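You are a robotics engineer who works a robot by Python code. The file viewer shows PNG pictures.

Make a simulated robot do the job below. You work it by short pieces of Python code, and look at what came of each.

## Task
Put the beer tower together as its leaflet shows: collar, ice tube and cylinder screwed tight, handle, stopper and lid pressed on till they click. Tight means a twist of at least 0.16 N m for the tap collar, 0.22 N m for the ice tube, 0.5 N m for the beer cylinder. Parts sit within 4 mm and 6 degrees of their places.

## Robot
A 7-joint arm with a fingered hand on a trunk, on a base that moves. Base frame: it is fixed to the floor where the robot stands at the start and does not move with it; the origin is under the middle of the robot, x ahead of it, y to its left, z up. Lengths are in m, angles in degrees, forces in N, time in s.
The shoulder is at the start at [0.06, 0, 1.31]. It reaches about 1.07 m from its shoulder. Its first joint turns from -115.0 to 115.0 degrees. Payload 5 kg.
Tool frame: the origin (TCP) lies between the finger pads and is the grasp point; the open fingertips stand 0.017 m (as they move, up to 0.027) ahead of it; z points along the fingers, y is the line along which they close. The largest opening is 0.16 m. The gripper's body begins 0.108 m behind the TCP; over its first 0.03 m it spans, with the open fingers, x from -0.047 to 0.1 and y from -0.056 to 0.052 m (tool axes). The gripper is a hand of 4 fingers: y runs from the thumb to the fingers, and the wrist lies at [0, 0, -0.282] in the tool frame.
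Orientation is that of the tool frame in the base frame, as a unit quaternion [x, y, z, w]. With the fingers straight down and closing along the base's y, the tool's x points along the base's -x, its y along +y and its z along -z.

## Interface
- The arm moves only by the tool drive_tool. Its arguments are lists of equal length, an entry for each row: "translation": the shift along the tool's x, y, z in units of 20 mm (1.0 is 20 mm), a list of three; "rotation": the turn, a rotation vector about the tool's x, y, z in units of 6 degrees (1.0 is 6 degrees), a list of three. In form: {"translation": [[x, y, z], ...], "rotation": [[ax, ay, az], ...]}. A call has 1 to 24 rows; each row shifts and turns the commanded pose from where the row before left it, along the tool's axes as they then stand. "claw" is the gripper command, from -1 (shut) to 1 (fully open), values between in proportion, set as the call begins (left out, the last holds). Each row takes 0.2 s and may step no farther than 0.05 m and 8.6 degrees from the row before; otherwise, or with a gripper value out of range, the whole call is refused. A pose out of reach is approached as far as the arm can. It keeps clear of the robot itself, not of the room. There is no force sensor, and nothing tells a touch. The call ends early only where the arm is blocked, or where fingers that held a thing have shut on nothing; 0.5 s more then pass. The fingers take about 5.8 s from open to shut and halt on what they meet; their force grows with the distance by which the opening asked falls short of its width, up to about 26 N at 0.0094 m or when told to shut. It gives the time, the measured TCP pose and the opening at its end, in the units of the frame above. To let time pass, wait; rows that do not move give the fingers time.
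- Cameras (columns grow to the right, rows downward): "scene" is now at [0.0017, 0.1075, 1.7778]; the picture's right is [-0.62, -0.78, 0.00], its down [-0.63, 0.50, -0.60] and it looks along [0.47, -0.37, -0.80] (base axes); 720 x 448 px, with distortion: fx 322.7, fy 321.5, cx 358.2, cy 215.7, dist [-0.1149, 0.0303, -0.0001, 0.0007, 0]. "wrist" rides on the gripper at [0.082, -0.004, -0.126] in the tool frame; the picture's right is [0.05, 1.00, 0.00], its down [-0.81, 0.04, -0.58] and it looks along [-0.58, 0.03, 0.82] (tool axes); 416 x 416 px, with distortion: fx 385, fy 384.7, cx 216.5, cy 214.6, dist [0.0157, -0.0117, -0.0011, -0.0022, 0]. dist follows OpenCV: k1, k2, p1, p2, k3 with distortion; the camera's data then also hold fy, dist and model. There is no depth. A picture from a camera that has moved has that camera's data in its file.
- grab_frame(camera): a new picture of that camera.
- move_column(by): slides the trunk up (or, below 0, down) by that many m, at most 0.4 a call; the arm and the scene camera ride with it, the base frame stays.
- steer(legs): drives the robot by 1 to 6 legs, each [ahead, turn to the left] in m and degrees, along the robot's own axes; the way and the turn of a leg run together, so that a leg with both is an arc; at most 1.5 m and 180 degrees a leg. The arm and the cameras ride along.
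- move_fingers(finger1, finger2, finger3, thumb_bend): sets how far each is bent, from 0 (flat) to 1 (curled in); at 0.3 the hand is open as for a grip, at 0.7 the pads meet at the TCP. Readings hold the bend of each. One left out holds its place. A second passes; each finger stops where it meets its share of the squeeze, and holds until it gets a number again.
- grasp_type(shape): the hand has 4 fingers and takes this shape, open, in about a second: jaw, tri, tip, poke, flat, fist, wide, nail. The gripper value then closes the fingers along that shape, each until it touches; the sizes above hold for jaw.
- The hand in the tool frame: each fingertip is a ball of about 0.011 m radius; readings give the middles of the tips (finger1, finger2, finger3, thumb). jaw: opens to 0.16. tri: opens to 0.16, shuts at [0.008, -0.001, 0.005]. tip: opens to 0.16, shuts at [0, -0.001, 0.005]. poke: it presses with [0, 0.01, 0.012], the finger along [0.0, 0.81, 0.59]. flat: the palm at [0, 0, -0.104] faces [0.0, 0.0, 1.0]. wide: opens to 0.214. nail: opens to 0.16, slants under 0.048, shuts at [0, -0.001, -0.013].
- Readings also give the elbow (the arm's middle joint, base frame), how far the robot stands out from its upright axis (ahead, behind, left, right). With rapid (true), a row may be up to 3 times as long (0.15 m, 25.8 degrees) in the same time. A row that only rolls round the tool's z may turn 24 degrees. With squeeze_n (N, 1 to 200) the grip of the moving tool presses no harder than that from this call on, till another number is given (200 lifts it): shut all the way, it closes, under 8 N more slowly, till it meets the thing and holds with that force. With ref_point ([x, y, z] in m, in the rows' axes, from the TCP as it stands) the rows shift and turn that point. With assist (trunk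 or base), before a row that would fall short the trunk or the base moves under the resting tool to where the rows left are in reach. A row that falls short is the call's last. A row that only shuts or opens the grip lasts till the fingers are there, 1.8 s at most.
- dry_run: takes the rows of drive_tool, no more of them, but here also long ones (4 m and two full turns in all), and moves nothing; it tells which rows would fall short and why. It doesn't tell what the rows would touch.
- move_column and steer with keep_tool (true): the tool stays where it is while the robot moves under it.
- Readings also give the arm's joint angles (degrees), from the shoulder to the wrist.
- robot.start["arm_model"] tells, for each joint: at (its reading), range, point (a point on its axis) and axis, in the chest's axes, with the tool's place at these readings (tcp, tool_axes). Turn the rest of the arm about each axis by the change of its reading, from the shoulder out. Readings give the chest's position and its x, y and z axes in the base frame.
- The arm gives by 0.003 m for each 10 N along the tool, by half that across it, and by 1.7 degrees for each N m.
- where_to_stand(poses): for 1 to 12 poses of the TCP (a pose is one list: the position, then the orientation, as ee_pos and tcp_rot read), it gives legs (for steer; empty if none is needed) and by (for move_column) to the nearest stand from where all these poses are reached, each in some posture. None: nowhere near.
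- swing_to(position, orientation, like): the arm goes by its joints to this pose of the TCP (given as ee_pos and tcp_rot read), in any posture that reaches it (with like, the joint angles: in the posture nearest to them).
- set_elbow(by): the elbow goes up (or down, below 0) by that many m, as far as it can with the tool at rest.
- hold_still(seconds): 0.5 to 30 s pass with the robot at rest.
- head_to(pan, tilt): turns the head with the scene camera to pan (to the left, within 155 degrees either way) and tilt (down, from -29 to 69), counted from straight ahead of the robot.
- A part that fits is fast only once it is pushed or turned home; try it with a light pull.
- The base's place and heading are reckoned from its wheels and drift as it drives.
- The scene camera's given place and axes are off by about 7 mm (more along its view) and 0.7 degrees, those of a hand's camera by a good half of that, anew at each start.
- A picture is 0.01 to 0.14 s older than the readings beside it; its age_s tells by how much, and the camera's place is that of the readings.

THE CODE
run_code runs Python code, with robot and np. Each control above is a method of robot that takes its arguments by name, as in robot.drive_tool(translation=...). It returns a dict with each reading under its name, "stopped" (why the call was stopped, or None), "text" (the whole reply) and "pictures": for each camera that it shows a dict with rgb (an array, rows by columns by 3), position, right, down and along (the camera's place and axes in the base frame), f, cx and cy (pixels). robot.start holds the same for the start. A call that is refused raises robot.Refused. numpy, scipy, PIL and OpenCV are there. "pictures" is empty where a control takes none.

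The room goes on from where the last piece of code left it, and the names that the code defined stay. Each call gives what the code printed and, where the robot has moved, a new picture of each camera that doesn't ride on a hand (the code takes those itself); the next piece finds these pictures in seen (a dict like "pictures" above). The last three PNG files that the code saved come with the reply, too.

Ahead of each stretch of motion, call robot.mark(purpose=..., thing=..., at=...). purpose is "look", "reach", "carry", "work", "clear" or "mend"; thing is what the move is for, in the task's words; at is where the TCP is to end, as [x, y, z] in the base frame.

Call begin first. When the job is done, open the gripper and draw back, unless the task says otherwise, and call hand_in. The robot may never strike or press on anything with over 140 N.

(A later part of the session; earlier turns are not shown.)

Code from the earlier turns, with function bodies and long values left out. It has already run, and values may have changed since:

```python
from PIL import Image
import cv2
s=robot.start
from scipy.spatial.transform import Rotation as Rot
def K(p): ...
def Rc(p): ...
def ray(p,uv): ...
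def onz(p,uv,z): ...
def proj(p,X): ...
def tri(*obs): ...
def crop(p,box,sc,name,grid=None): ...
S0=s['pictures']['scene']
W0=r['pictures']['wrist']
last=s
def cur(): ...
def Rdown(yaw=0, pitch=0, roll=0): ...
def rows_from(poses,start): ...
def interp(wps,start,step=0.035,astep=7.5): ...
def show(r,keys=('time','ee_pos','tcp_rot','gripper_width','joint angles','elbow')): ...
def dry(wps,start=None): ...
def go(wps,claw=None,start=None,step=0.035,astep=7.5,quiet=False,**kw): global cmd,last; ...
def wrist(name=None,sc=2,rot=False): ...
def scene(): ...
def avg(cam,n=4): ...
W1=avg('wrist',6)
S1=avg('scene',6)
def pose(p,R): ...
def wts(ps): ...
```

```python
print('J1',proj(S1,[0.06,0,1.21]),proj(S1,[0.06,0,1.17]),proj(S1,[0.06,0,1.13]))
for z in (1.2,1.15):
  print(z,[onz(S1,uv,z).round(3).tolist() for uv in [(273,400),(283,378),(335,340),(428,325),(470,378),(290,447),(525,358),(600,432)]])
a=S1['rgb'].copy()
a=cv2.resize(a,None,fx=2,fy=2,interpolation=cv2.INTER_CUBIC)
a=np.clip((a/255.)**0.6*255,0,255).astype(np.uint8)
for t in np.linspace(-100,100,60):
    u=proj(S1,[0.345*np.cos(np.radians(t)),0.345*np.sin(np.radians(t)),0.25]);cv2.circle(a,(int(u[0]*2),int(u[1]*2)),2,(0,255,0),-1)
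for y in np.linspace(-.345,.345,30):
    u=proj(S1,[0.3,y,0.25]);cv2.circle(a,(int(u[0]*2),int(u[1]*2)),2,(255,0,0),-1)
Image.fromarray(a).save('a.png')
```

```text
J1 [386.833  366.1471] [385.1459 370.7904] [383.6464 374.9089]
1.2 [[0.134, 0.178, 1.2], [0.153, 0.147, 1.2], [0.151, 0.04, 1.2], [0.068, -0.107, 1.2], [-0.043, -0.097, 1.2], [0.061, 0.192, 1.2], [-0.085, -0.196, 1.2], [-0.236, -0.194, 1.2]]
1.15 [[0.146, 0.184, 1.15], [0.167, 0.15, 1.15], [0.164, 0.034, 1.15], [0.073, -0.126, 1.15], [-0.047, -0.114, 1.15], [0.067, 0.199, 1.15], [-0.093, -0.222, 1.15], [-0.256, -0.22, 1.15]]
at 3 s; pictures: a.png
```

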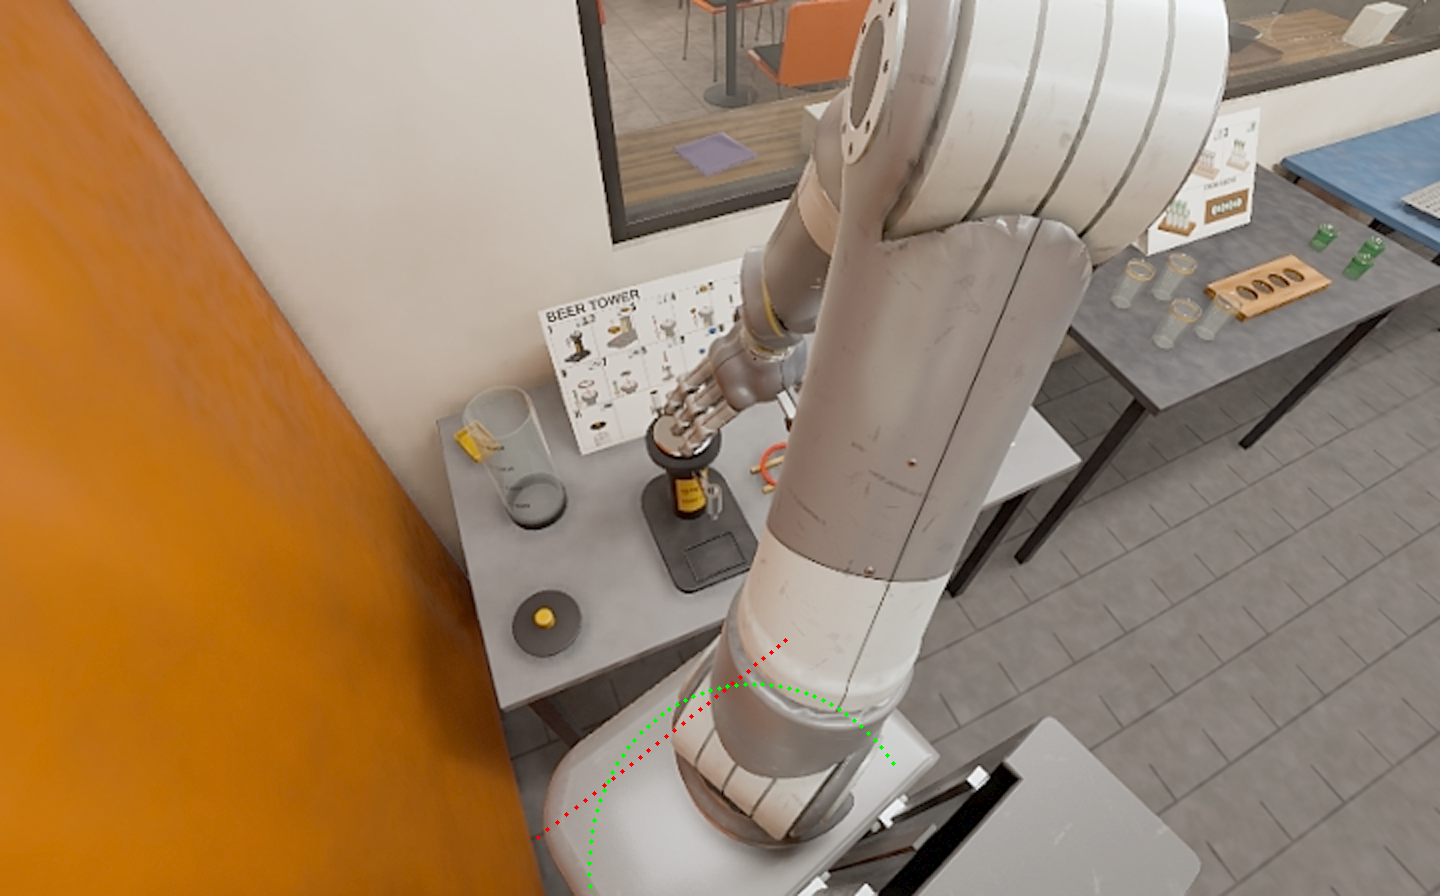

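```python
robot.mark(purpose='look',thing='room between base, table leg and wall; drip tray',at=last['ee_pos'])
last=robot.head_to(pan=28,tilt=66);show(last)
S2=avg('scene',3)
print({k:v for k,v in S2.items() if k not in('rgb','tool','means')})
a=cv2.resize(S2['rgb'],None,fx=2,fy=2,interpolation=cv2.INTER_CUBIC)
a=np.clip((a/255.)**0.6*255,0,255).astype(np.uint8)
for t in np.linspace(-100,160,60):
    u=proj(S2,[0.345*np.cos(np.radians(t)),0.345*np.sin(np.radians(t)),0.25]);cv2.circle(a,(int(u[0]*2),int(u[1]*2)),2,(0,255,0),-1)
Image.fromarray(a).save('a.png')
```

```text
stopped: None {'time': 4.7, 'ee_pos': [0.4183, -0.2695, 1.1131], 'tcp_rot': [0.131, 0.979, -0.022, 0.156], 'gripper_width': 0.1598, 'joint angles': [77.8, 13.8, 38.5, 134.6, -7.8, 21.0, -119.2], 'elbow': [0.1081, -0.1147, 1.677]}
{'position': array([-0.0045,  0.186 ,  1.7623]), 'right': array([ 0.4693, -0.883 ,  0.    ]), 'down': array([-0.8062, -0.4285, -0.408 ]), 'along': array([ 0.3602,  0.1915, -0.913 ]), 'f': 322.7, 'cx': 358.2, 'cy': 215.7, 'fy': 321.5, 'dist': array([-0.1149,  0.0303, -0.0001,  0.0007,  0.    ]), 'model': 'radial', 'age_s': 0.026}
at 5 s; pictures: scene, a.png
```

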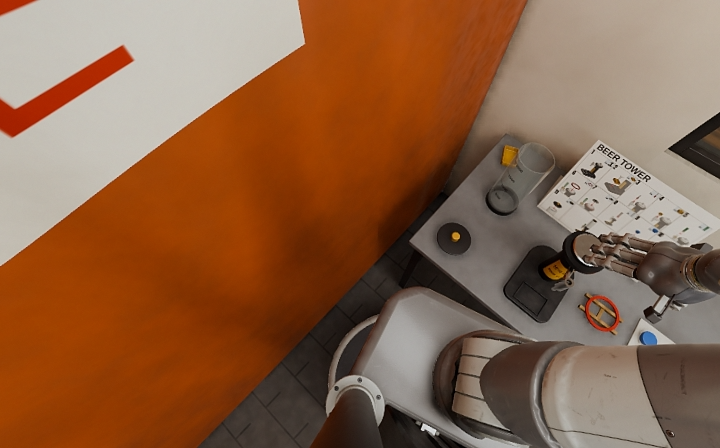

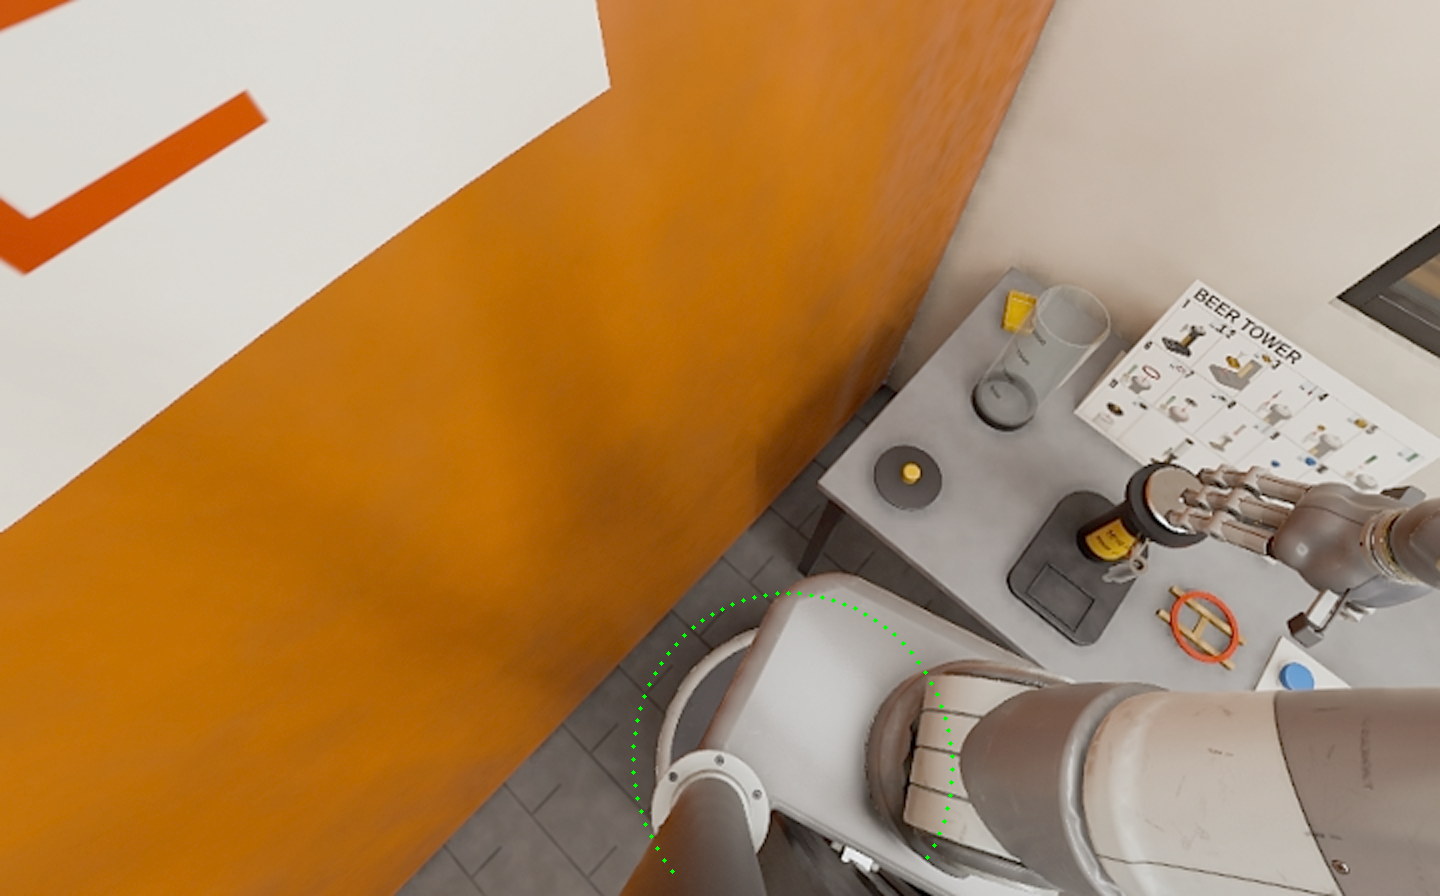

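```python
print('leg foot',onz(S2,(402,287),0),'corner',onz(S2,(444,192),0),'wall',onz(S2,(200,447),0),onz(S2,(310,333),0))
print('base',onz(S2,(329,380),0.25),onz(S2,(376,314),0.25))
z=0.725
print('table',onz(S2,(409,241),z),onz(S2,(507,133),z))
print('leaf BL',onz(S2,(537.5,206),z),'prop',onz(S2,(560,176),z),'TL',[onz(S2,(599,139.5),zz) for zz in(0.97,1.0)],'BR',onz(W1,(75.5,116.3),z))
print('cyl',onz(S2,(502.5,201),z+0.005),[onz(S2,(537,158),zz) for zz in(0.95,0.98,1.0)])
print('lid',onz(S2,(454,238),z+.015))
AM=s['arm_model']
def fk(q,chest=None,axes=None):
    R=np.eye(3);t=np.zeros(3);pts=[];axs=[]
    for i in range(7):
        p=R@np.array(AM['point'][i])+t;a=R@np.array(AM['axis'][i]);a/=np.linalg.norm(a)
        pts.append(p);axs.append(a)
        Q=Rot.from_rotvec(a*np.radians(q[i]-AM['at'][i])).as_matrix()
        R=Q@R;t=Q@(t-p)+p
    tcp=R@np.array(AM['tcp'])+t;Rt=R@np.array(AM['tool_axes']).T
    C=np.array(last['chest axes']).T if axes is None else axes
    c=np.array(last['chest position']) if chest is None else np.array(chest)
    return C@tcp+c,Rot.from_matrix(C@Rt),np.array(pts)@C.T+c,np.array(axs)@C.T
print(fk(last['joint angles'])[0],last['ee_pos'])
from scipy.optimize import least_squares
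lo=np.array(AM['range'])[:,0];hi=np.array(AM['range'])[:,1]
def ik(p,R,q0=None,chest=None,head=None,w=0.002):
    q0=np.array(last['joint angles'] if q0 is None else q0,float)
    ax=None if head is None else Rot.from_euler('z',head,degrees=True).as_matrix()
    def f(q):
        t,Rt,_,_=fk(q,chest,ax);return np.r_[(t-p)*1000,np.degrees((Rt*R.inv()).as_rotvec())*3,(q-q0)*w]
    r=least_squares(f,np.clip(q0,lo+.1,hi-.1),bounds=(lo,hi));return r.x,np.linalg.norm(r.fun[:6]),fk(r.x,chest,ax)[2]
crop(S2,(480,130,680,350),6,'a.png',20)
```

```text
leg foot [0.4241 0.1422 0.    ] corner [1.0855 0.1594 0.    ] wall [-0.7487  0.6544  0.    ] [-0.0224  0.4619  0.    ]
base [-0.1503  0.2506  0.25  ] [0.195  0.2003 0.25  ]
table [0.4023 0.206  0.725 ] [1.0232 0.0382 0.725 ]
leaf BL [ 0.7504 -0.1629  0.725 ] prop [ 0.9253 -0.2126  0.725 ] TL [array([ 0.9138, -0.2091,  0.97  ]), array([ 0.879 , -0.1941,  1.    ])] BR [ 0.6418 -0.5485  0.725 ]
cyl [ 0.7027 -0.0359  0.73  ] [array([ 0.7529, -0.0435,  0.95  ]), array([ 0.7249, -0.0351,  0.98  ]), array([ 0.7062, -0.0294,  1.    ])]
lid [0.478  0.0738 0.74  ]
[ 0.4175 -0.2678  1.1122] [0.4183, -0.2695, 1.1131]
at 5 s; pictures: a.png
```

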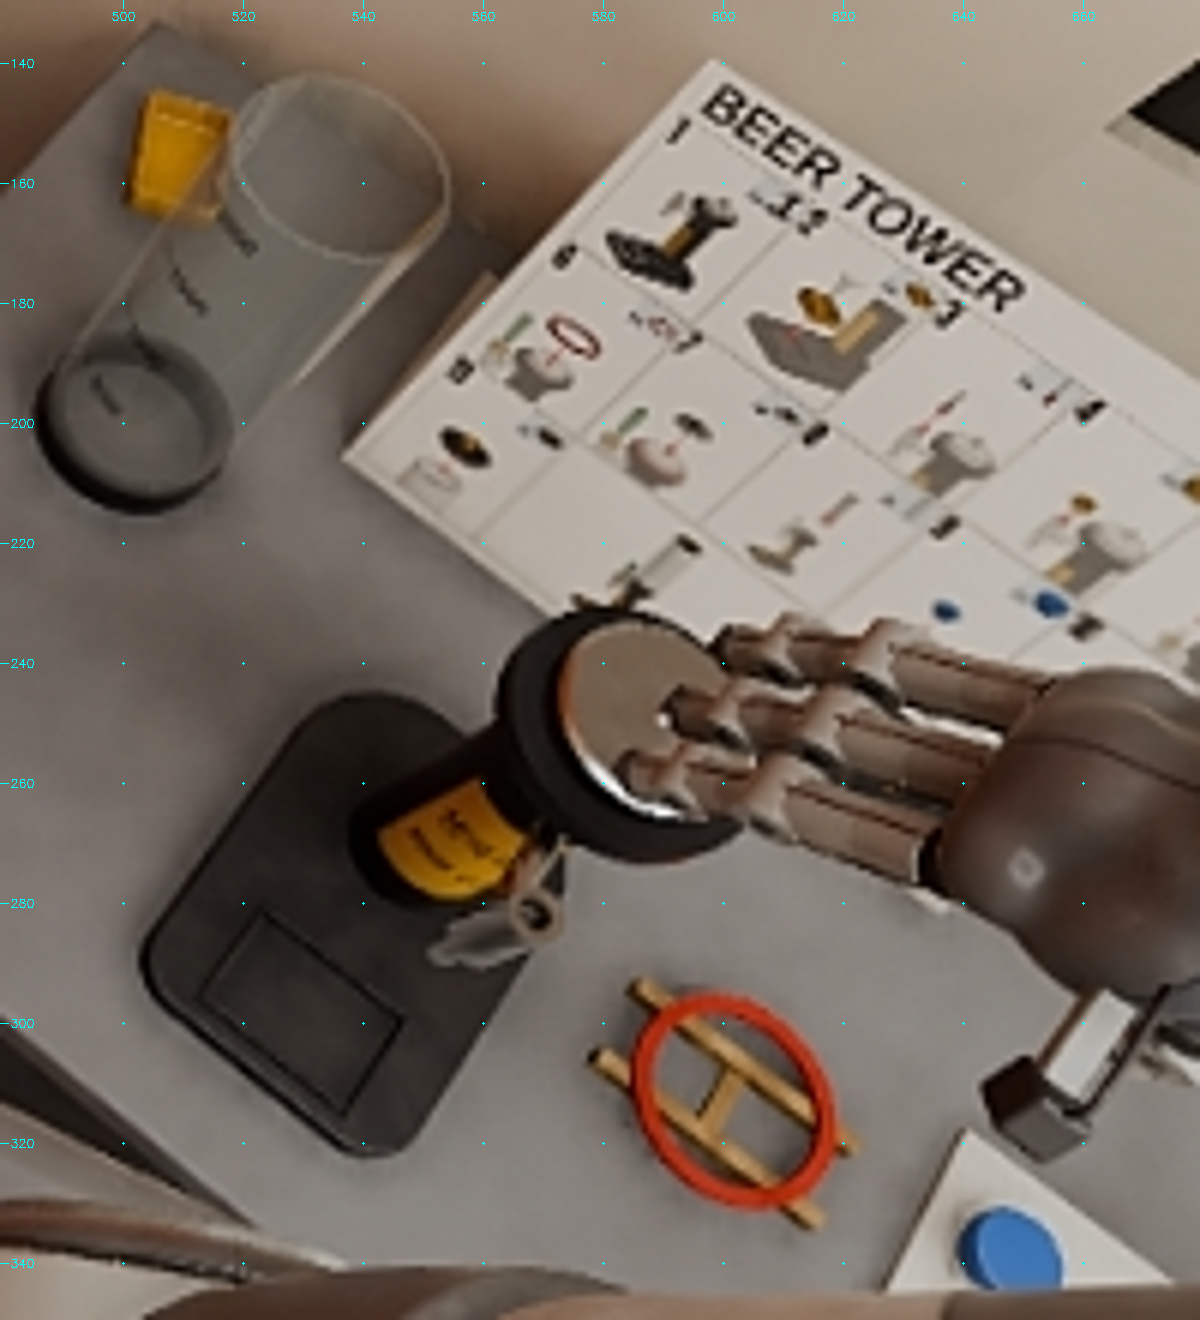

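```python
def height_on(p,uv,xy):
    o,d=ray(p,uv);t=np.dot(np.array(xy)-o[:2],d[:2])/np.dot(d[:2],d[:2]);X=o+t*d;return X[2],np.linalg.norm(X[:2]-xy)
c=np.mean([onz(S2,uv,0.74) for uv in[(523.5,281),(546.5,299.5),(536.5,315.5),(512.5,295.5)]],0);print(c)
print('tap top',height_on(S2,(569,282),c[:2]),'spout',height_on(S2,(552.5,288),c[:2]))
c=onz(S1,(356.8,277.5),0.74);print('tap top',height_on(S1,(356,245),c[:2]),'spout',height_on(S1,(356.7,258),c[:2]))
print('tray',onz(S2,(510,155),0.745))
for ch in ([0.22,-0.2,1.31],[0.22,-0.2,1.21],[0.25,-0.2,1.21]):
    q=np.array(last['joint angles'])
    for P,R in interp([((0.88,0.02,1.1),Rdown(-84.5,20)),((0.905,0.013,0.755),Rdown(-84.5,20))],(np.array([0.66,-0.43,1.11]),Rdown(-10,18)),0.1,20):
        q,e,pts=ik(P,R,q,ch,5)
    print(ch,q,e,pts[3],pts[5],np.linalg.norm(pts[5]-pts[1]))
```

```text
[ 0.4014 -0.2245  0.74  ]
tap top (np.float64(0.9579148796772622), np.float64(0.0025854671077039505)) spout (np.float64(0.878230883022226), np.float64(0.003338300597199387))
tap top (np.float64(0.959100898360324), np.float64(0.0015878726357372972)) spout (np.float64(0.8803485211907219), np.float64(0.00019209801239349482))
tray [ 0.9032 -0.0001  0.745 ]
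[0.22, -0.2, 1.31] [-17.9374  89.18     7.5422  47.5229 -50.5517  64.2522  22.6678] 7.340237060303627e-05 [ 0.6345 -0.0392  1.2764] [0.8957 0.1089 1.0198] 0.7456664011621363
[0.22, -0.2, 1.21] [ -7.3304  78.1092  27.0577  60.8028 -74.3986  73.7924  28.1459] 2.093445117370359e-05 [ 0.6528 -0.095   1.2553] [0.8957 0.1088 1.0198] 0.7127328769861518
[0.25, -0.2, 1.21] [ -4.6411  75.9363  30.8383  69.188  -79.4673  72.67    34.9127] 1.4984037359156644e-05 [ 0.6844 -0.1107  1.2712] [0.8957 0.1088 1.0198] 0.6869737271545302
at 5 s; pictures: none, as the robot has not moved
```

```python
robot.mark(purpose='reach',thing='drip tray',at=[0.905,0.015,0.755])
go([((0.53,-0.10,1.12),Rdown(-55,8))],step=0.045)
W2=avg('wrist',4)
go([((0.68,0.0,1.12),Rdown(-84.5,12))],step=0.045)
W3=avg('wrist',4)
crop(W2,(0,0,416,416),3,'a.png',20);crop(W3,(0,0,416,416),3,'b.png',20)
```

```text
stopped: None {'time': 6.3, 'ee_pos': [0.5316, -0.1017, 1.1181], 'tcp_rot': [0.462, 0.884, -0.033, 0.06], 'gripper_width': 0.1598, 'joint angles': [31.8, 20.7, 26.5, 119.1, -36.1, 45.9, -35.7], 'elbow': [0.2129, -0.0731, 1.6564]}
  err mm [ 1.6 -1.7 -1.9] deg [ 0.0255  0.2207 -0.197 ]
stopped: None {'time': 8.4, 'ee_pos': [0.6767, 0.0049, 1.1211], 'tcp_rot': [0.666, 0.738, -0.068, 0.077], 'gripper_width': 0.1598, 'joint angles': [6.0, 39.0, 16.8, 87.1, -45.3, 68.4, -2.7], 'elbow': [0.3332, -0.0181, 1.5875]}
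  err mm [-3.3  4.9  1.1] deg [ 0.2122 -0.1054  0.3846]
at 8 s; pictures: scene, a.png, b.png
```

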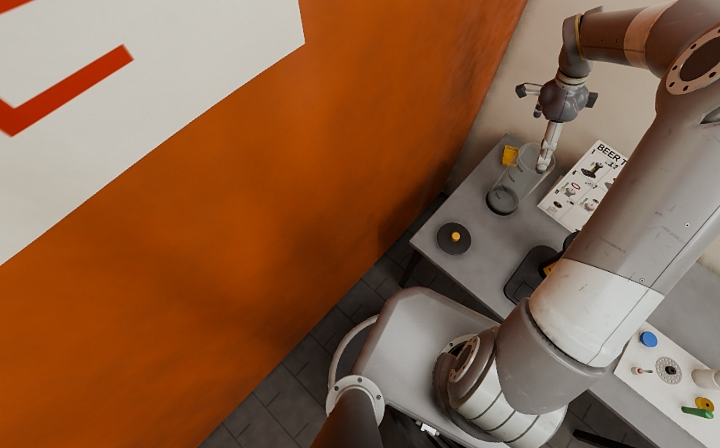

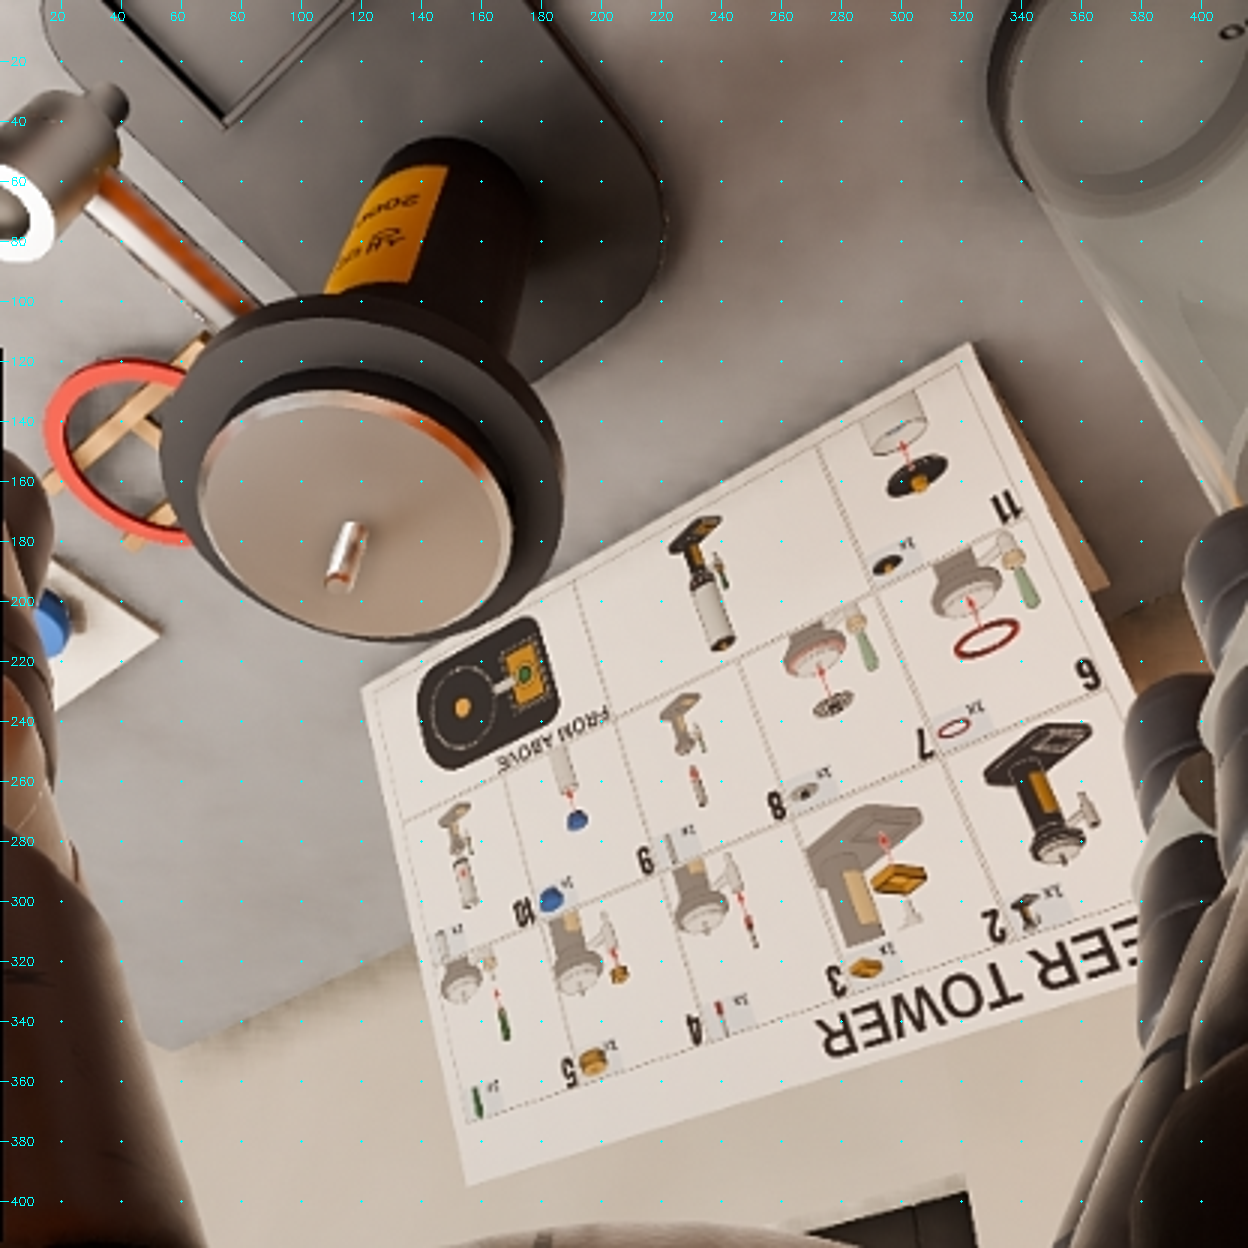

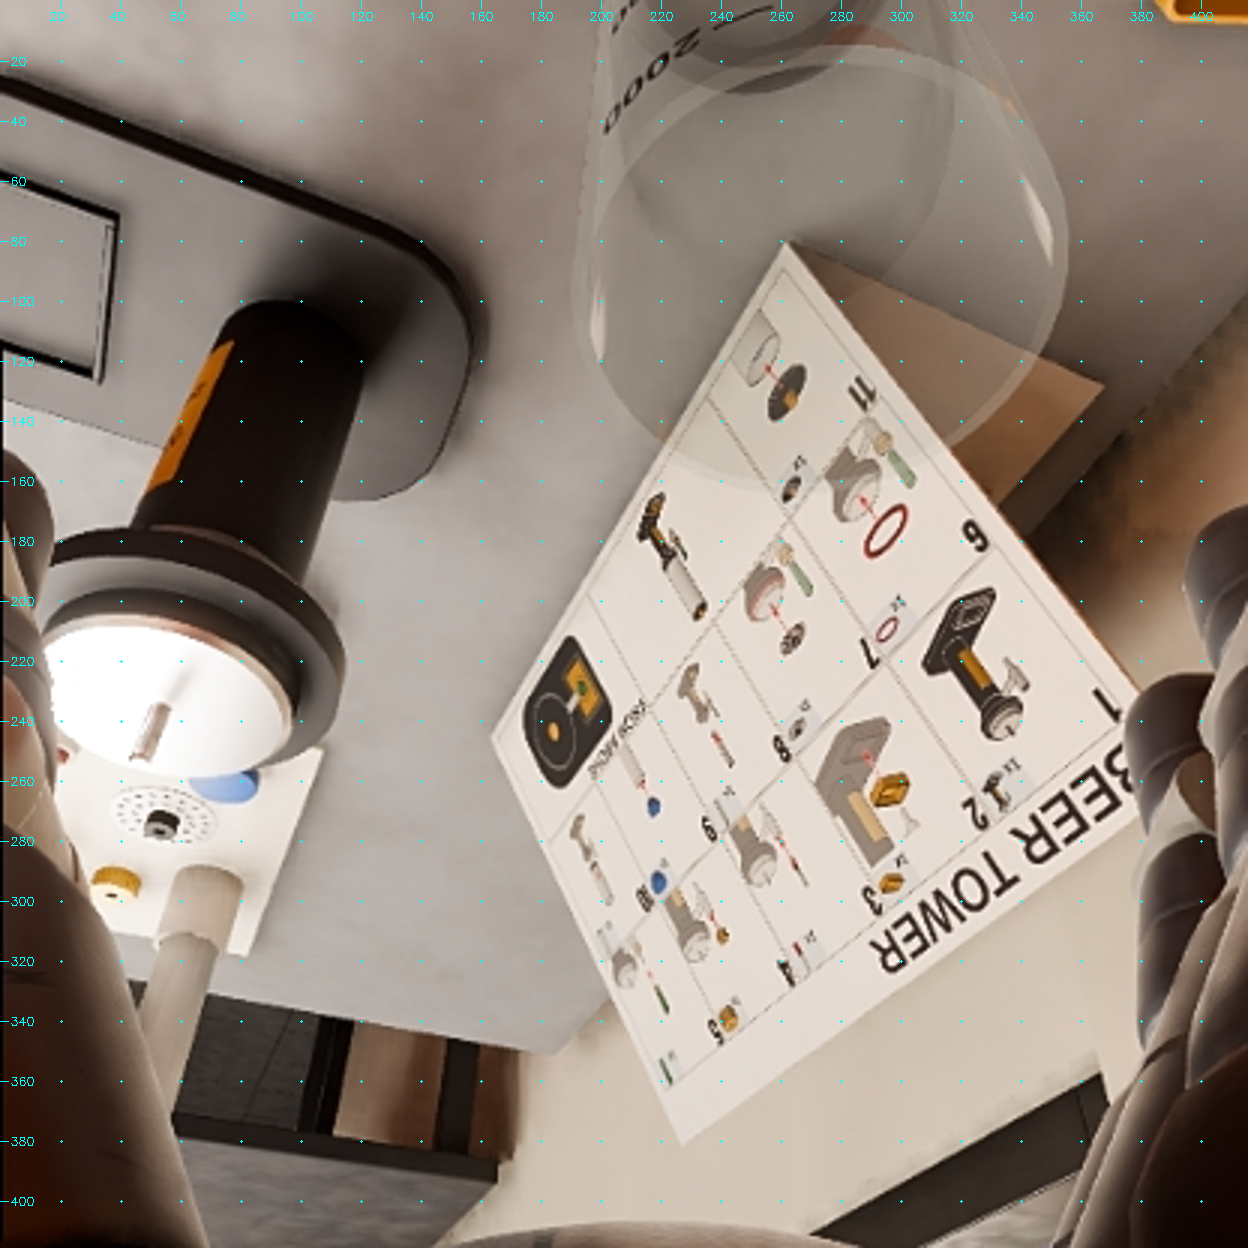

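```python
r=robot.grab_frame(camera='wrist');print(r['text']);print(last['text'])
for W in (W0,W1,W2,W3):
    p,R=W['tool'];print(R.inv().apply(W['position']-p),(R.inv().as_matrix()@Rc(W)).T.ravel())
```

```text
taken
time: 8.4
ee_pos: [0.6767, 0.0049, 1.1211]
tcp_rot: [0.666, 0.738, -0.068, 0.077]
gripper_width: 0.1598
shape: jaw
bend: [0.3, 0.3, 0.3, 0.3]
fingertips: [[0.0301, 0.0897, 0.0056], [0.0, 0.09, 0.0062], [-0.0303, 0.0899, 0.0055], [0.0004, -0.092, 0.004]]
joint angles: [6.0, 39.0, 16.8, 87.1, -45.3, 68.4, -2.7]
elbow: [0.3332, -0.0181, 1.5875]
joints allow a turn about the tool's z of: [280.0, -180.0]
trunk travel left (down, up): [-0.919, 0.071]
robot x, y, heading: [0.0005, 0.0023, -0.1]
stands out: [0.783, 0.302, 0.345, 0.345]
chest position: [-0.0005, 0.0006, 1.3092]
chest axes: [[1.0, 0.0001, 0.0], [-0.0001, 1.0, -0.0001], [0.0, 0.0001, 1.0]]
head pan, tilt: [28.0, 65.9]
[ 0.083  -0.0033 -0.1264] [ 0.0504  0.9987  0.0005 -0.8151  0.0414 -0.5778 -0.5771  0.0287  0.8162]
[ 0.0806 -0.0037 -0.1269] [ 0.0529  0.9985 -0.0013 -0.815   0.0424 -0.5779 -0.5771  0.0316  0.8161]
[ 0.0831 -0.003  -0.1277] [ 0.0526  0.9986 -0.0001 -0.8151  0.0429 -0.5778 -0.5771  0.0305  0.8162]
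[ 0.0809 -0.0037 -0.126 ] [ 0.0527  0.9986  0.0015 -0.8153  0.0438 -0.5774 -0.5766  0.0293  0.8165]
at 8 s; pictures: none, as the robot has not moved
```

```python
def und(p,uv): 
    return cv2.undistortPointsIter(np.array(uv,float).reshape(-1,1,2),K(p),np.array(p['dist'],float),None,None,(3,100,1e-9))[:,0]
def dis(p,n):
    n=np.array(n,float).reshape(-1,2);k1,k2,p1,p2,k3=p['dist'];x,y=n.T;r2=x*x+y*y;c=1+k1*r2+k2*r2*r2
    return np.c_[p['f']*(x*c+2*p1*x*y+p2*(r2+2*x*x))+p['cx'],p['fy']*(y*c+p1*(r2+2*y*y)+2*p2*x*y)+p['cy']]
def Hap(H,x): x=np.c_[np.array(x,float).reshape(-1,2),np.ones(len(np.array(x).reshape(-1,2)))]@H.T;return x[:,:2]/x[:,2:]
def gray(p): return cv2.cvtColor(p['rgb'],cv2.COLOR_RGB2GRAY).astype(np.float32)
def match_plane(A,B,ua,ub,pts,h=9):
    H,_=cv2.findHomography(und(A,ua),und(B,ub));ga,gb=gray(A),gray(B);out={}
    for it in range(2):
      out={}
      for k,u in pts.items():
        m=h+4;g=np.stack(np.meshgrid(np.arange(-m,m+1),np.arange(-m,m+1)),-1).reshape(-1,2)+u
        w=dis(B,Hap(H,und(A,g))).reshape(2*m+1,2*m+1,2).astype(np.float32)
        pb=cv2.remap(gb,w[...,0],w[...,1],cv2.INTER_CUBIC);pa=cv2.getRectSubPix(ga,(2*h+1,2*h+1),tuple(map(float,u)))
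        c=cv2.matchTemplate(cv2.GaussianBlur(pb,(0,0),.8),cv2.GaussianBlur(pa,(0,0),.8),cv2.TM_CCOEFF_NORMED);iy,ix=np.unravel_index(c.argmax(),c.shape)
        if c.max()<.85 or min(ix,iy)==0 or max(ix,iy)==8:continue
        dx=(c[iy,ix-1]-c[iy,ix+1])/2/(c[iy,ix-1]-2*c[iy,ix]+c[iy,ix+1]);dy=(c[iy-1,ix]-c[iy+1,ix])/2/(c[iy-1,ix]-2*c[iy,ix]+c[iy+1,ix])
        out[k]=dis(B,Hap(H,und(A,np.array(u)+[ix-4+dx,iy-4+dy])))[0]
      H,inl=cv2.findHomography(und(A,[pts[k] for k in out]),und(B,list(out.values())),cv2.RANSAC,0.8/385)
    return {k:v for (k,v),i in zip(out.items(),inl) if i}
mask=np.zeros((416,416),np.uint8);cv2.fillPoly(mask,[np.array([(135,232),(200,200),(315,130),(365,230),(365,320),(160,372)])],255)
c=cv2.goodFeaturesToTrack(gray(W2),60,0.03,14,mask=mask)[:,0]
L2={f'L{i}':u.astype(float) for i,u in enumerate(c)}
u2=[(119.5,229),(155,395),(295,188),(288,322),(183,299)]
L1=match_plane(W2,W1,u2,[(75.5,116.3),(58.5,308),(286,181),(232,289),(131.5,227.5)],L2)
L3=match_plane(W2,W3,u2,[(163,245),(227,381),(263.5,162),(296.5,294),(219,294)],L2)
print(len(L1),len(L2),len(L3))
O={ 'W1':dict(L1,BR=(75.5,116.3),TR=(58.5,308),TL=(332.3,318.5),mat1=(9.7,53.3),stud=(273.2,156.3),dowL=(143,23),win=(215.3,348.7)),
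    'W2':dict(L2,BR=(119.5,229),TR=(155,395),BL=(323,113.3),mat1=(52.7,211.2),stud=(112,193.6),tfr=(56.5,350),prop=(369.3,194.3),recR=(74.5,42.5),dowL=(69.5,114),win=(322,396.5)),
    'W3':dict(L3,BR=(162.8,245.3),TR=(227,381.3),BL=(261.7,79.7),mat1=(107.5,249),stud=(46.6,251),tfr=(184,350.5),prop=(367.3,128),recR=(33.3,127),mat4=(82,318),win=(367,357)),
    'W0':dict(tfl=(118.2,308.8),knob=(90.5,35)),
    'S0':dict(tfl=(217.7,209.6),knob=(271.5,307.7),BR=(385.3,197.3),TR=(373.5,128.5),mat1=(410,210.2),mat4=(476,185.8),tfr=(452,137),TL=(268.3,155),BL=(290.7,227.3)),
    'S2':dict(tfl=(506,133),knob=(455.5,235.5),TL=(598,139),BL=(536.5,205.7),mat1=(640.5,317.3),prop=(560.3,174.5))}
V=dict(W0=W0,W1=W1,W2=W2,W3=W3,S0=S0,S2=S2)
def bundle(V,O,prior=None):
    names=sorted({k for o in O.values() for k in o if sum(k in oo for oo in O.values())>1})
    X0=np.array([tri(*[(V[v],O[v][k]) for v in O if k in O[v]])[0] for k in names]);vs=list(O)
    idx={v:[i for i,k in enumerate(names) if k in O[v]] for v in vs};U={v:np.array([O[v][names[i]] for i in idx[v]],float) for v in vs}
    sg={v:np.array([0.3 if names[i][0]=='L' and names[i][1].isdigit() else 0.6 for i in idx[v]])[:,None] for v in vs}
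    def f(x,det=False):
        mw,ms=x[:6],x[6:12];d=x[12:12+6*len(vs)].reshape(-1,6);X=x[12+6*len(vs):].reshape(-1,3);res=[];D={}
        for j,v in enumerate(vs):
            p=V[v];m=mw if v[0]=='W' else ms;R0=Rot.from_matrix(Rc(p))
            R=R0*Rot.from_rotvec(m[3:]+d[j,3:]);o=p['position']+R0.apply(m[:3]+d[j,:3])
            Xc=R.inv().apply(X[idx[v]]-o);e=dis(p,Xc[:,:2]/Xc[:,2:])-U[v];res.append((e/sg[v]).ravel());D[v]={names[i]:ee.round(1).tolist() for i,ee in zip(idx[v],e) if np.abs(ee).max()>.6}
        if det:return D
        res+=[mw[:3]/.003,mw[3:]/np.radians(.4),ms[:3]/.007,ms[3:]/np.radians(.7),(d[:,:3]/.0007).ravel(),(d[:,3:]/np.radians(.08)).ravel()]
        T=[names.index(k) for k in('tfl','tfr','BL','BR','prop') if k in names]
        if T:res.append((X[T,2]-X[T,2].mean())/.002)
        return np.concatenate(res)
    r=least_squares(f,np.r_[np.zeros(12+6*len(vs)),X0.ravel()],x_scale=0.001,loss='soft_l1',f_scale=2)
    sd=np.sqrt(np.diag(np.linalg.inv(r.jac.T@r.jac)))
    print('wrist',r.x[:3]*1000,np.degrees(r.x[3:6]),'sd',sd[:3]*1000,np.degrees(sd[3:6]));print('scene',r.x[6:9]*1000,np.degrees(r.x[9:12]),'sd',sd[6:9]*1000,np.degrees(sd[9:12]))
    d=r.x[12:12+6*len(vs)].reshape(-1,6)
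    for v,dd in zip(vs,d):print(v,dd[:3]*1000,np.degrees(dd[3:]))
    print(f(r.x,True));X=dict(zip(names,r.x[12+6*len(vs):].reshape(-1,3)))
    print({k:v for k,v in X.items() if not k[1].isdigit()});return r.x[:6],r.x[6:12],X
MW,MS,X=bundle(V,O)
```

```text
56 60 60
wrist [ 3.6487 -0.8505 -4.148 ] [-0.4481 -0.0403 -0.1774] sd [1.686  2.3574 2.5204] [0.1163 0.1808 0.1407]
scene [ 4.5205 -1.0486  4.722 ] [ 0.673  -0.4483 -0.1789] sd [4.295  4.5266 3.6183] [0.2053 0.19   0.1549]
W1 [ 0.0193 -0.3073 -0.2227] [0.0153 0.0045 0.0503]
W2 [ 0.2194 -0.2001  0.4938] [-0.0075  0.0088 -0.0875]
W3 [ 0.0066  0.376  -0.4182] [-0.0053  0.0016  0.0213]
W0 [-0.0729  0.0894 -0.0309] [-0.0182 -0.0165  0.0007]
S0 [ 0.0163 -0.0793 -0.0595] [ 0.0283  0.0083 -0.0192]
S2 [0.0268 0.0688 0.1045] [-0.0201 -0.0139  0.0169]
{'W1': {'dowL': [0.5, -1.2], 'win': [-0.3, 1.3]}, 'W2': {'dowL': [0.2, 29.0], 'stud': [0.6, -0.6]}, 'W3': {'tfr': [-0.2, 0.6], 'win': [-0.2, -1.7]}, 'W0': {}, 'S0': {}, 'S2': {'prop': [0.2, 0.6]}}
{'BL': array([ 0.7638, -0.1465,  0.723 ]), 'BR': array([ 0.6465, -0.5496,  0.7237]), 'TL': array([ 0.9119, -0.1877,  0.9806]), 'TR': array([ 0.7913, -0.5917,  0.9825]), 'dowL': array([ 0.4908, -0.3651,  0.7997]), 'knob': array([0.4892, 0.0857, 0.7654]), 'mat1': array([ 0.5291, -0.5819,  0.7257]), 'mat4': array([ 0.4441, -0.9127,  0.7258]), 'prop': array([ 0.9461, -0.2   ,  0.7222]), 'recR': array([ 0.4383, -0.2692,  0.7403]), 'stud': array([ 0.5332, -0.2442,  0.982 ]), 'tfl': array([1.0384, 0.0565, 0.7225]), 'tfr': array([ 0.7421, -1.0915,  0.7225]), 'win': array([ 0.9566, -0.386 ,  1.0061])}
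at 8 s; pictures: none, as the robot has not moved
```

```python
for o in O.values():
    o.pop('dowL',None);o.pop('win',None)
MW,MS,X=bundle(V,O)
def cal(p):
    m=MW if p['rgb'].shape[1]==416 else MS
    q=dict(p);R0=Rot.from_matrix(Rc(p));M=(R0*Rot.from_rotvec(m[3:])).as_matrix()
    q['position']=p['position']+R0.apply(m[:3]);q['right'],q['down'],q['along']=M.T;return q
c=np.array([onz(cal(W0),uv,0.742) for uv in[(64,259),(94.5,257.3),(106,289.5),(77,291.5)]]);print(c,c.mean(0),np.linalg.norm(c-np.roll(c,1,0),axis=1))
print('leg',onz(cal(S2),(402,287),0),'corner',onz(cal(S2),(444,192),0),onz(cal(W0),(196,172),0),'wall',onz(cal(W0),(252,0),0),onz(cal(S2),(310,333),0),'edge',onz(cal(S2),(409,241),.723),onz(cal(S0),(540,229),.723))
robot.mark(purpose='reach',thing='drip tray',at=[0.915,0.015,0.755])
last=robot.steer(legs=[[0,-55],[0.13,0],[0.215,60]],keep_tool=True);print(last['text'])
W4=avg('wrist',4);crop(W4,(0,0,416,416),2,'a.png',20)
```

```text
wrist [ 2.8656 -0.913  -4.087 ] [-0.4234  0.0024 -0.1312] sd [1.667  2.3606 2.5159] [0.1163 0.1792 0.1403]
scene [ 4.767  -1.0528  5.2258] [ 0.6598 -0.4503 -0.157 ] sd [4.2993 4.5289 3.627 ] [0.2053 0.1902 0.1545]
W1 [-0.0231 -0.2811 -0.1907] [0.0279 0.0169 0.0373]
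W2 [ 0.2274 -0.3018  0.4666] [-0.0132  0.0042 -0.0871]
W3 [ 0.0067  0.4392 -0.4214] [-0.0084 -0.0052  0.0358]
W0 [-0.0674  0.1027 -0.0341] [-0.0211 -0.0159  0.    ]
S0 [ 0.0186 -0.0669 -0.0523] [ 0.0233  0.0083 -0.0184]
S2 [0.0265 0.0564 0.1014] [-0.0153 -0.014   0.0163]
{'W1': {}, 'W2': {}, 'W3': {'stud': [-0.3, 0.8]}, 'W0': {}, 'S0': {}, 'S2': {}}
{'BL': array([ 0.7637, -0.1466,  0.7225]), 'BR': array([ 0.6461, -0.5496,  0.7233]), 'TL': array([ 0.9116, -0.188 ,  0.9804]), 'TR': array([ 0.7906, -0.5916,  0.9822]), 'knob': array([0.4889, 0.0856, 0.7657]), 'mat1': array([ 0.5288, -0.5819,  0.7252]), 'mat4': array([ 0.4437, -0.9126,  0.725 ]), 'prop': array([ 0.9461, -0.2002,  0.7218]), 'recR': array([ 0.4379, -0.2693,  0.7395]), 'stud': array([ 0.5328, -0.2445,  0.9818]), 'tfl': array([1.0381, 0.0562, 0.7221]), 'tfr': array([ 0.7415, -1.091 ,  0.7219])}
[[ 0.8802 -0.0229  0.742 ]
 [ 0.873   0.0335  0.742 ]
 [ 0.9574  0.0449  0.742 ]
 [ 0.966  -0.0127  0.742 ]] [0.9191 0.0107 0.742 ] [0.0864 0.0568 0.0851 0.0582]
leg [0.4418 0.1608 0.    ] corner [1.1057 0.1817 0.    ] [ 1.1038  0.1913 -0.    ] wall [0.5275 0.3421 0.    ] [-0.0061  0.4778  0.    ] edge [0.4151 0.2167 0.723 ] [ 0.121  -0.9365  0.723 ]
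time: 28.1
ee_pos: [0.6663, 0.0076, 1.1198]
tcp_rot: [0.662, 0.742, -0.069, 0.077]
gripper_width: 0.1598
shape: jaw
bend: [0.3, 0.3, 0.3, 0.3]
fingertips: [[0.0301, 0.0897, 0.0056], [0.0, 0.09, 0.0062], [-0.0303, 0.0899, 0.0055], [0.0004, -0.092, 0.004]]
joint angles: [-9.7, 17.0, 22.5, 123.9, -37.5, 57.0, 31.8]
elbow: [0.4506, -0.1334, 1.6686]
trunk travel left (down, up): [-0.919, 0.071]
robot x, y, heading: [0.2512, -0.1887, 5.7]
stands out: [0.535, 0.302, 0.345, 0.345]
chest position: [0.2527, -0.1919, 1.3094]
chest axes: [[0.9946, 0.1035, -0.0002], [-0.1035, 0.9946, -0.0001], [0.0001, 0.0002, 1.0]]
head pan, tilt: [28.0, 65.9]
at 28 s; pictures: scene, a.png
```

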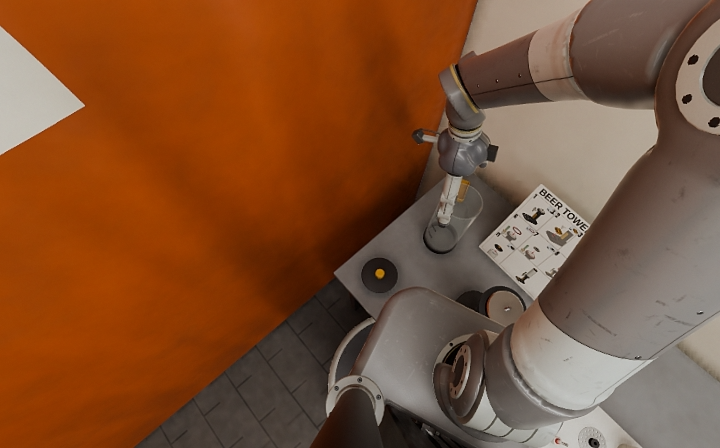

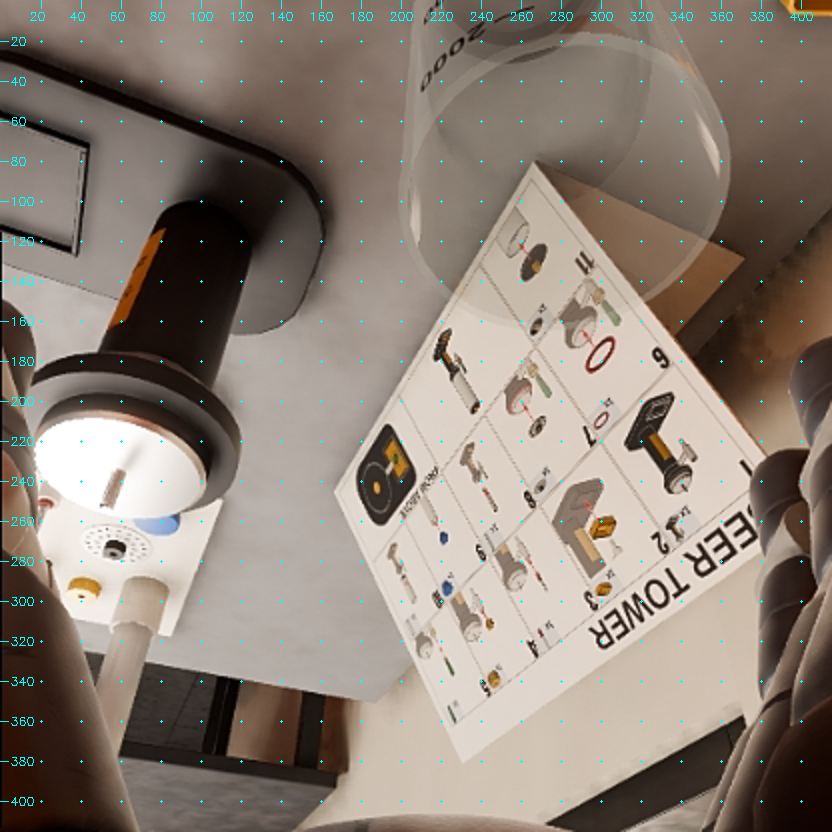

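```python
for k,uv in dict(BL=(266.5,79.5),BR=(166.5,245),prop=(371.5,129),TR=(230.5,381)).items(): print(k,proj(cal(W4),X[k]),uv)
def claw_for(w): return float(np.clip(w/0.08-1,-1,1))
Rt=Rdown(7.3-90,25)
wps=[((0.88,0.02,1.09),Rt),((0.915,0.023,1.02),Rt),((0.917,0.023,0.84),Rt,0.03),((0.917,0.023,0.805),Rt,0.012)]
dry(wps)
go(wps,claw=claw_for(0.115),step=0.04)
print(last['fingertips'],last['bend'])
W5=avg('wrist',4);crop(W5,(0,0,416,416),3,'a.png',20)
```

```text
BL [266.8723  83.8608] (266.5, 79.5)
BR [164.5865 246.1514] (166.5, 245)
prop [369.9603 133.1367] (371.5, 129)
TR [227.6947 381.9539] (230.5, 381)
every row is in reach
fingertips at the last pose, as now bent (base frame): [[1.003, 0.059, 0.787], [1.006, 0.032, 0.8], [1.01, 0.006, 0.813], [0.826, 0.01, 0.802]]
stopped: None {'time': 32.8, 'ee_pos': [0.9172, 0.0254, 0.806], 'tcp_rot': [0.646, 0.732, -0.142, 0.163], 'gripper_width': 0.1149, 'joint angles': [-18.6, 81.2, 8.9, 58.3, -58.0, 66.8, 28.0], 'elbow': [0.6659, -0.0191, 1.3308]}
  err mm [0.2 2.4 1. ] deg [ 0.0488 -0.1502 -0.1233]
[[0.0295, 0.0681, 0.0066], [-0.0004, 0.0678, 0.006], [-0.0295, 0.0683, 0.0065], [-0.0002, -0.0698, 0.0037]] [0.41, 0.41, 0.41, 0.41]
at 33 s; pictures: scene, a.png
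```

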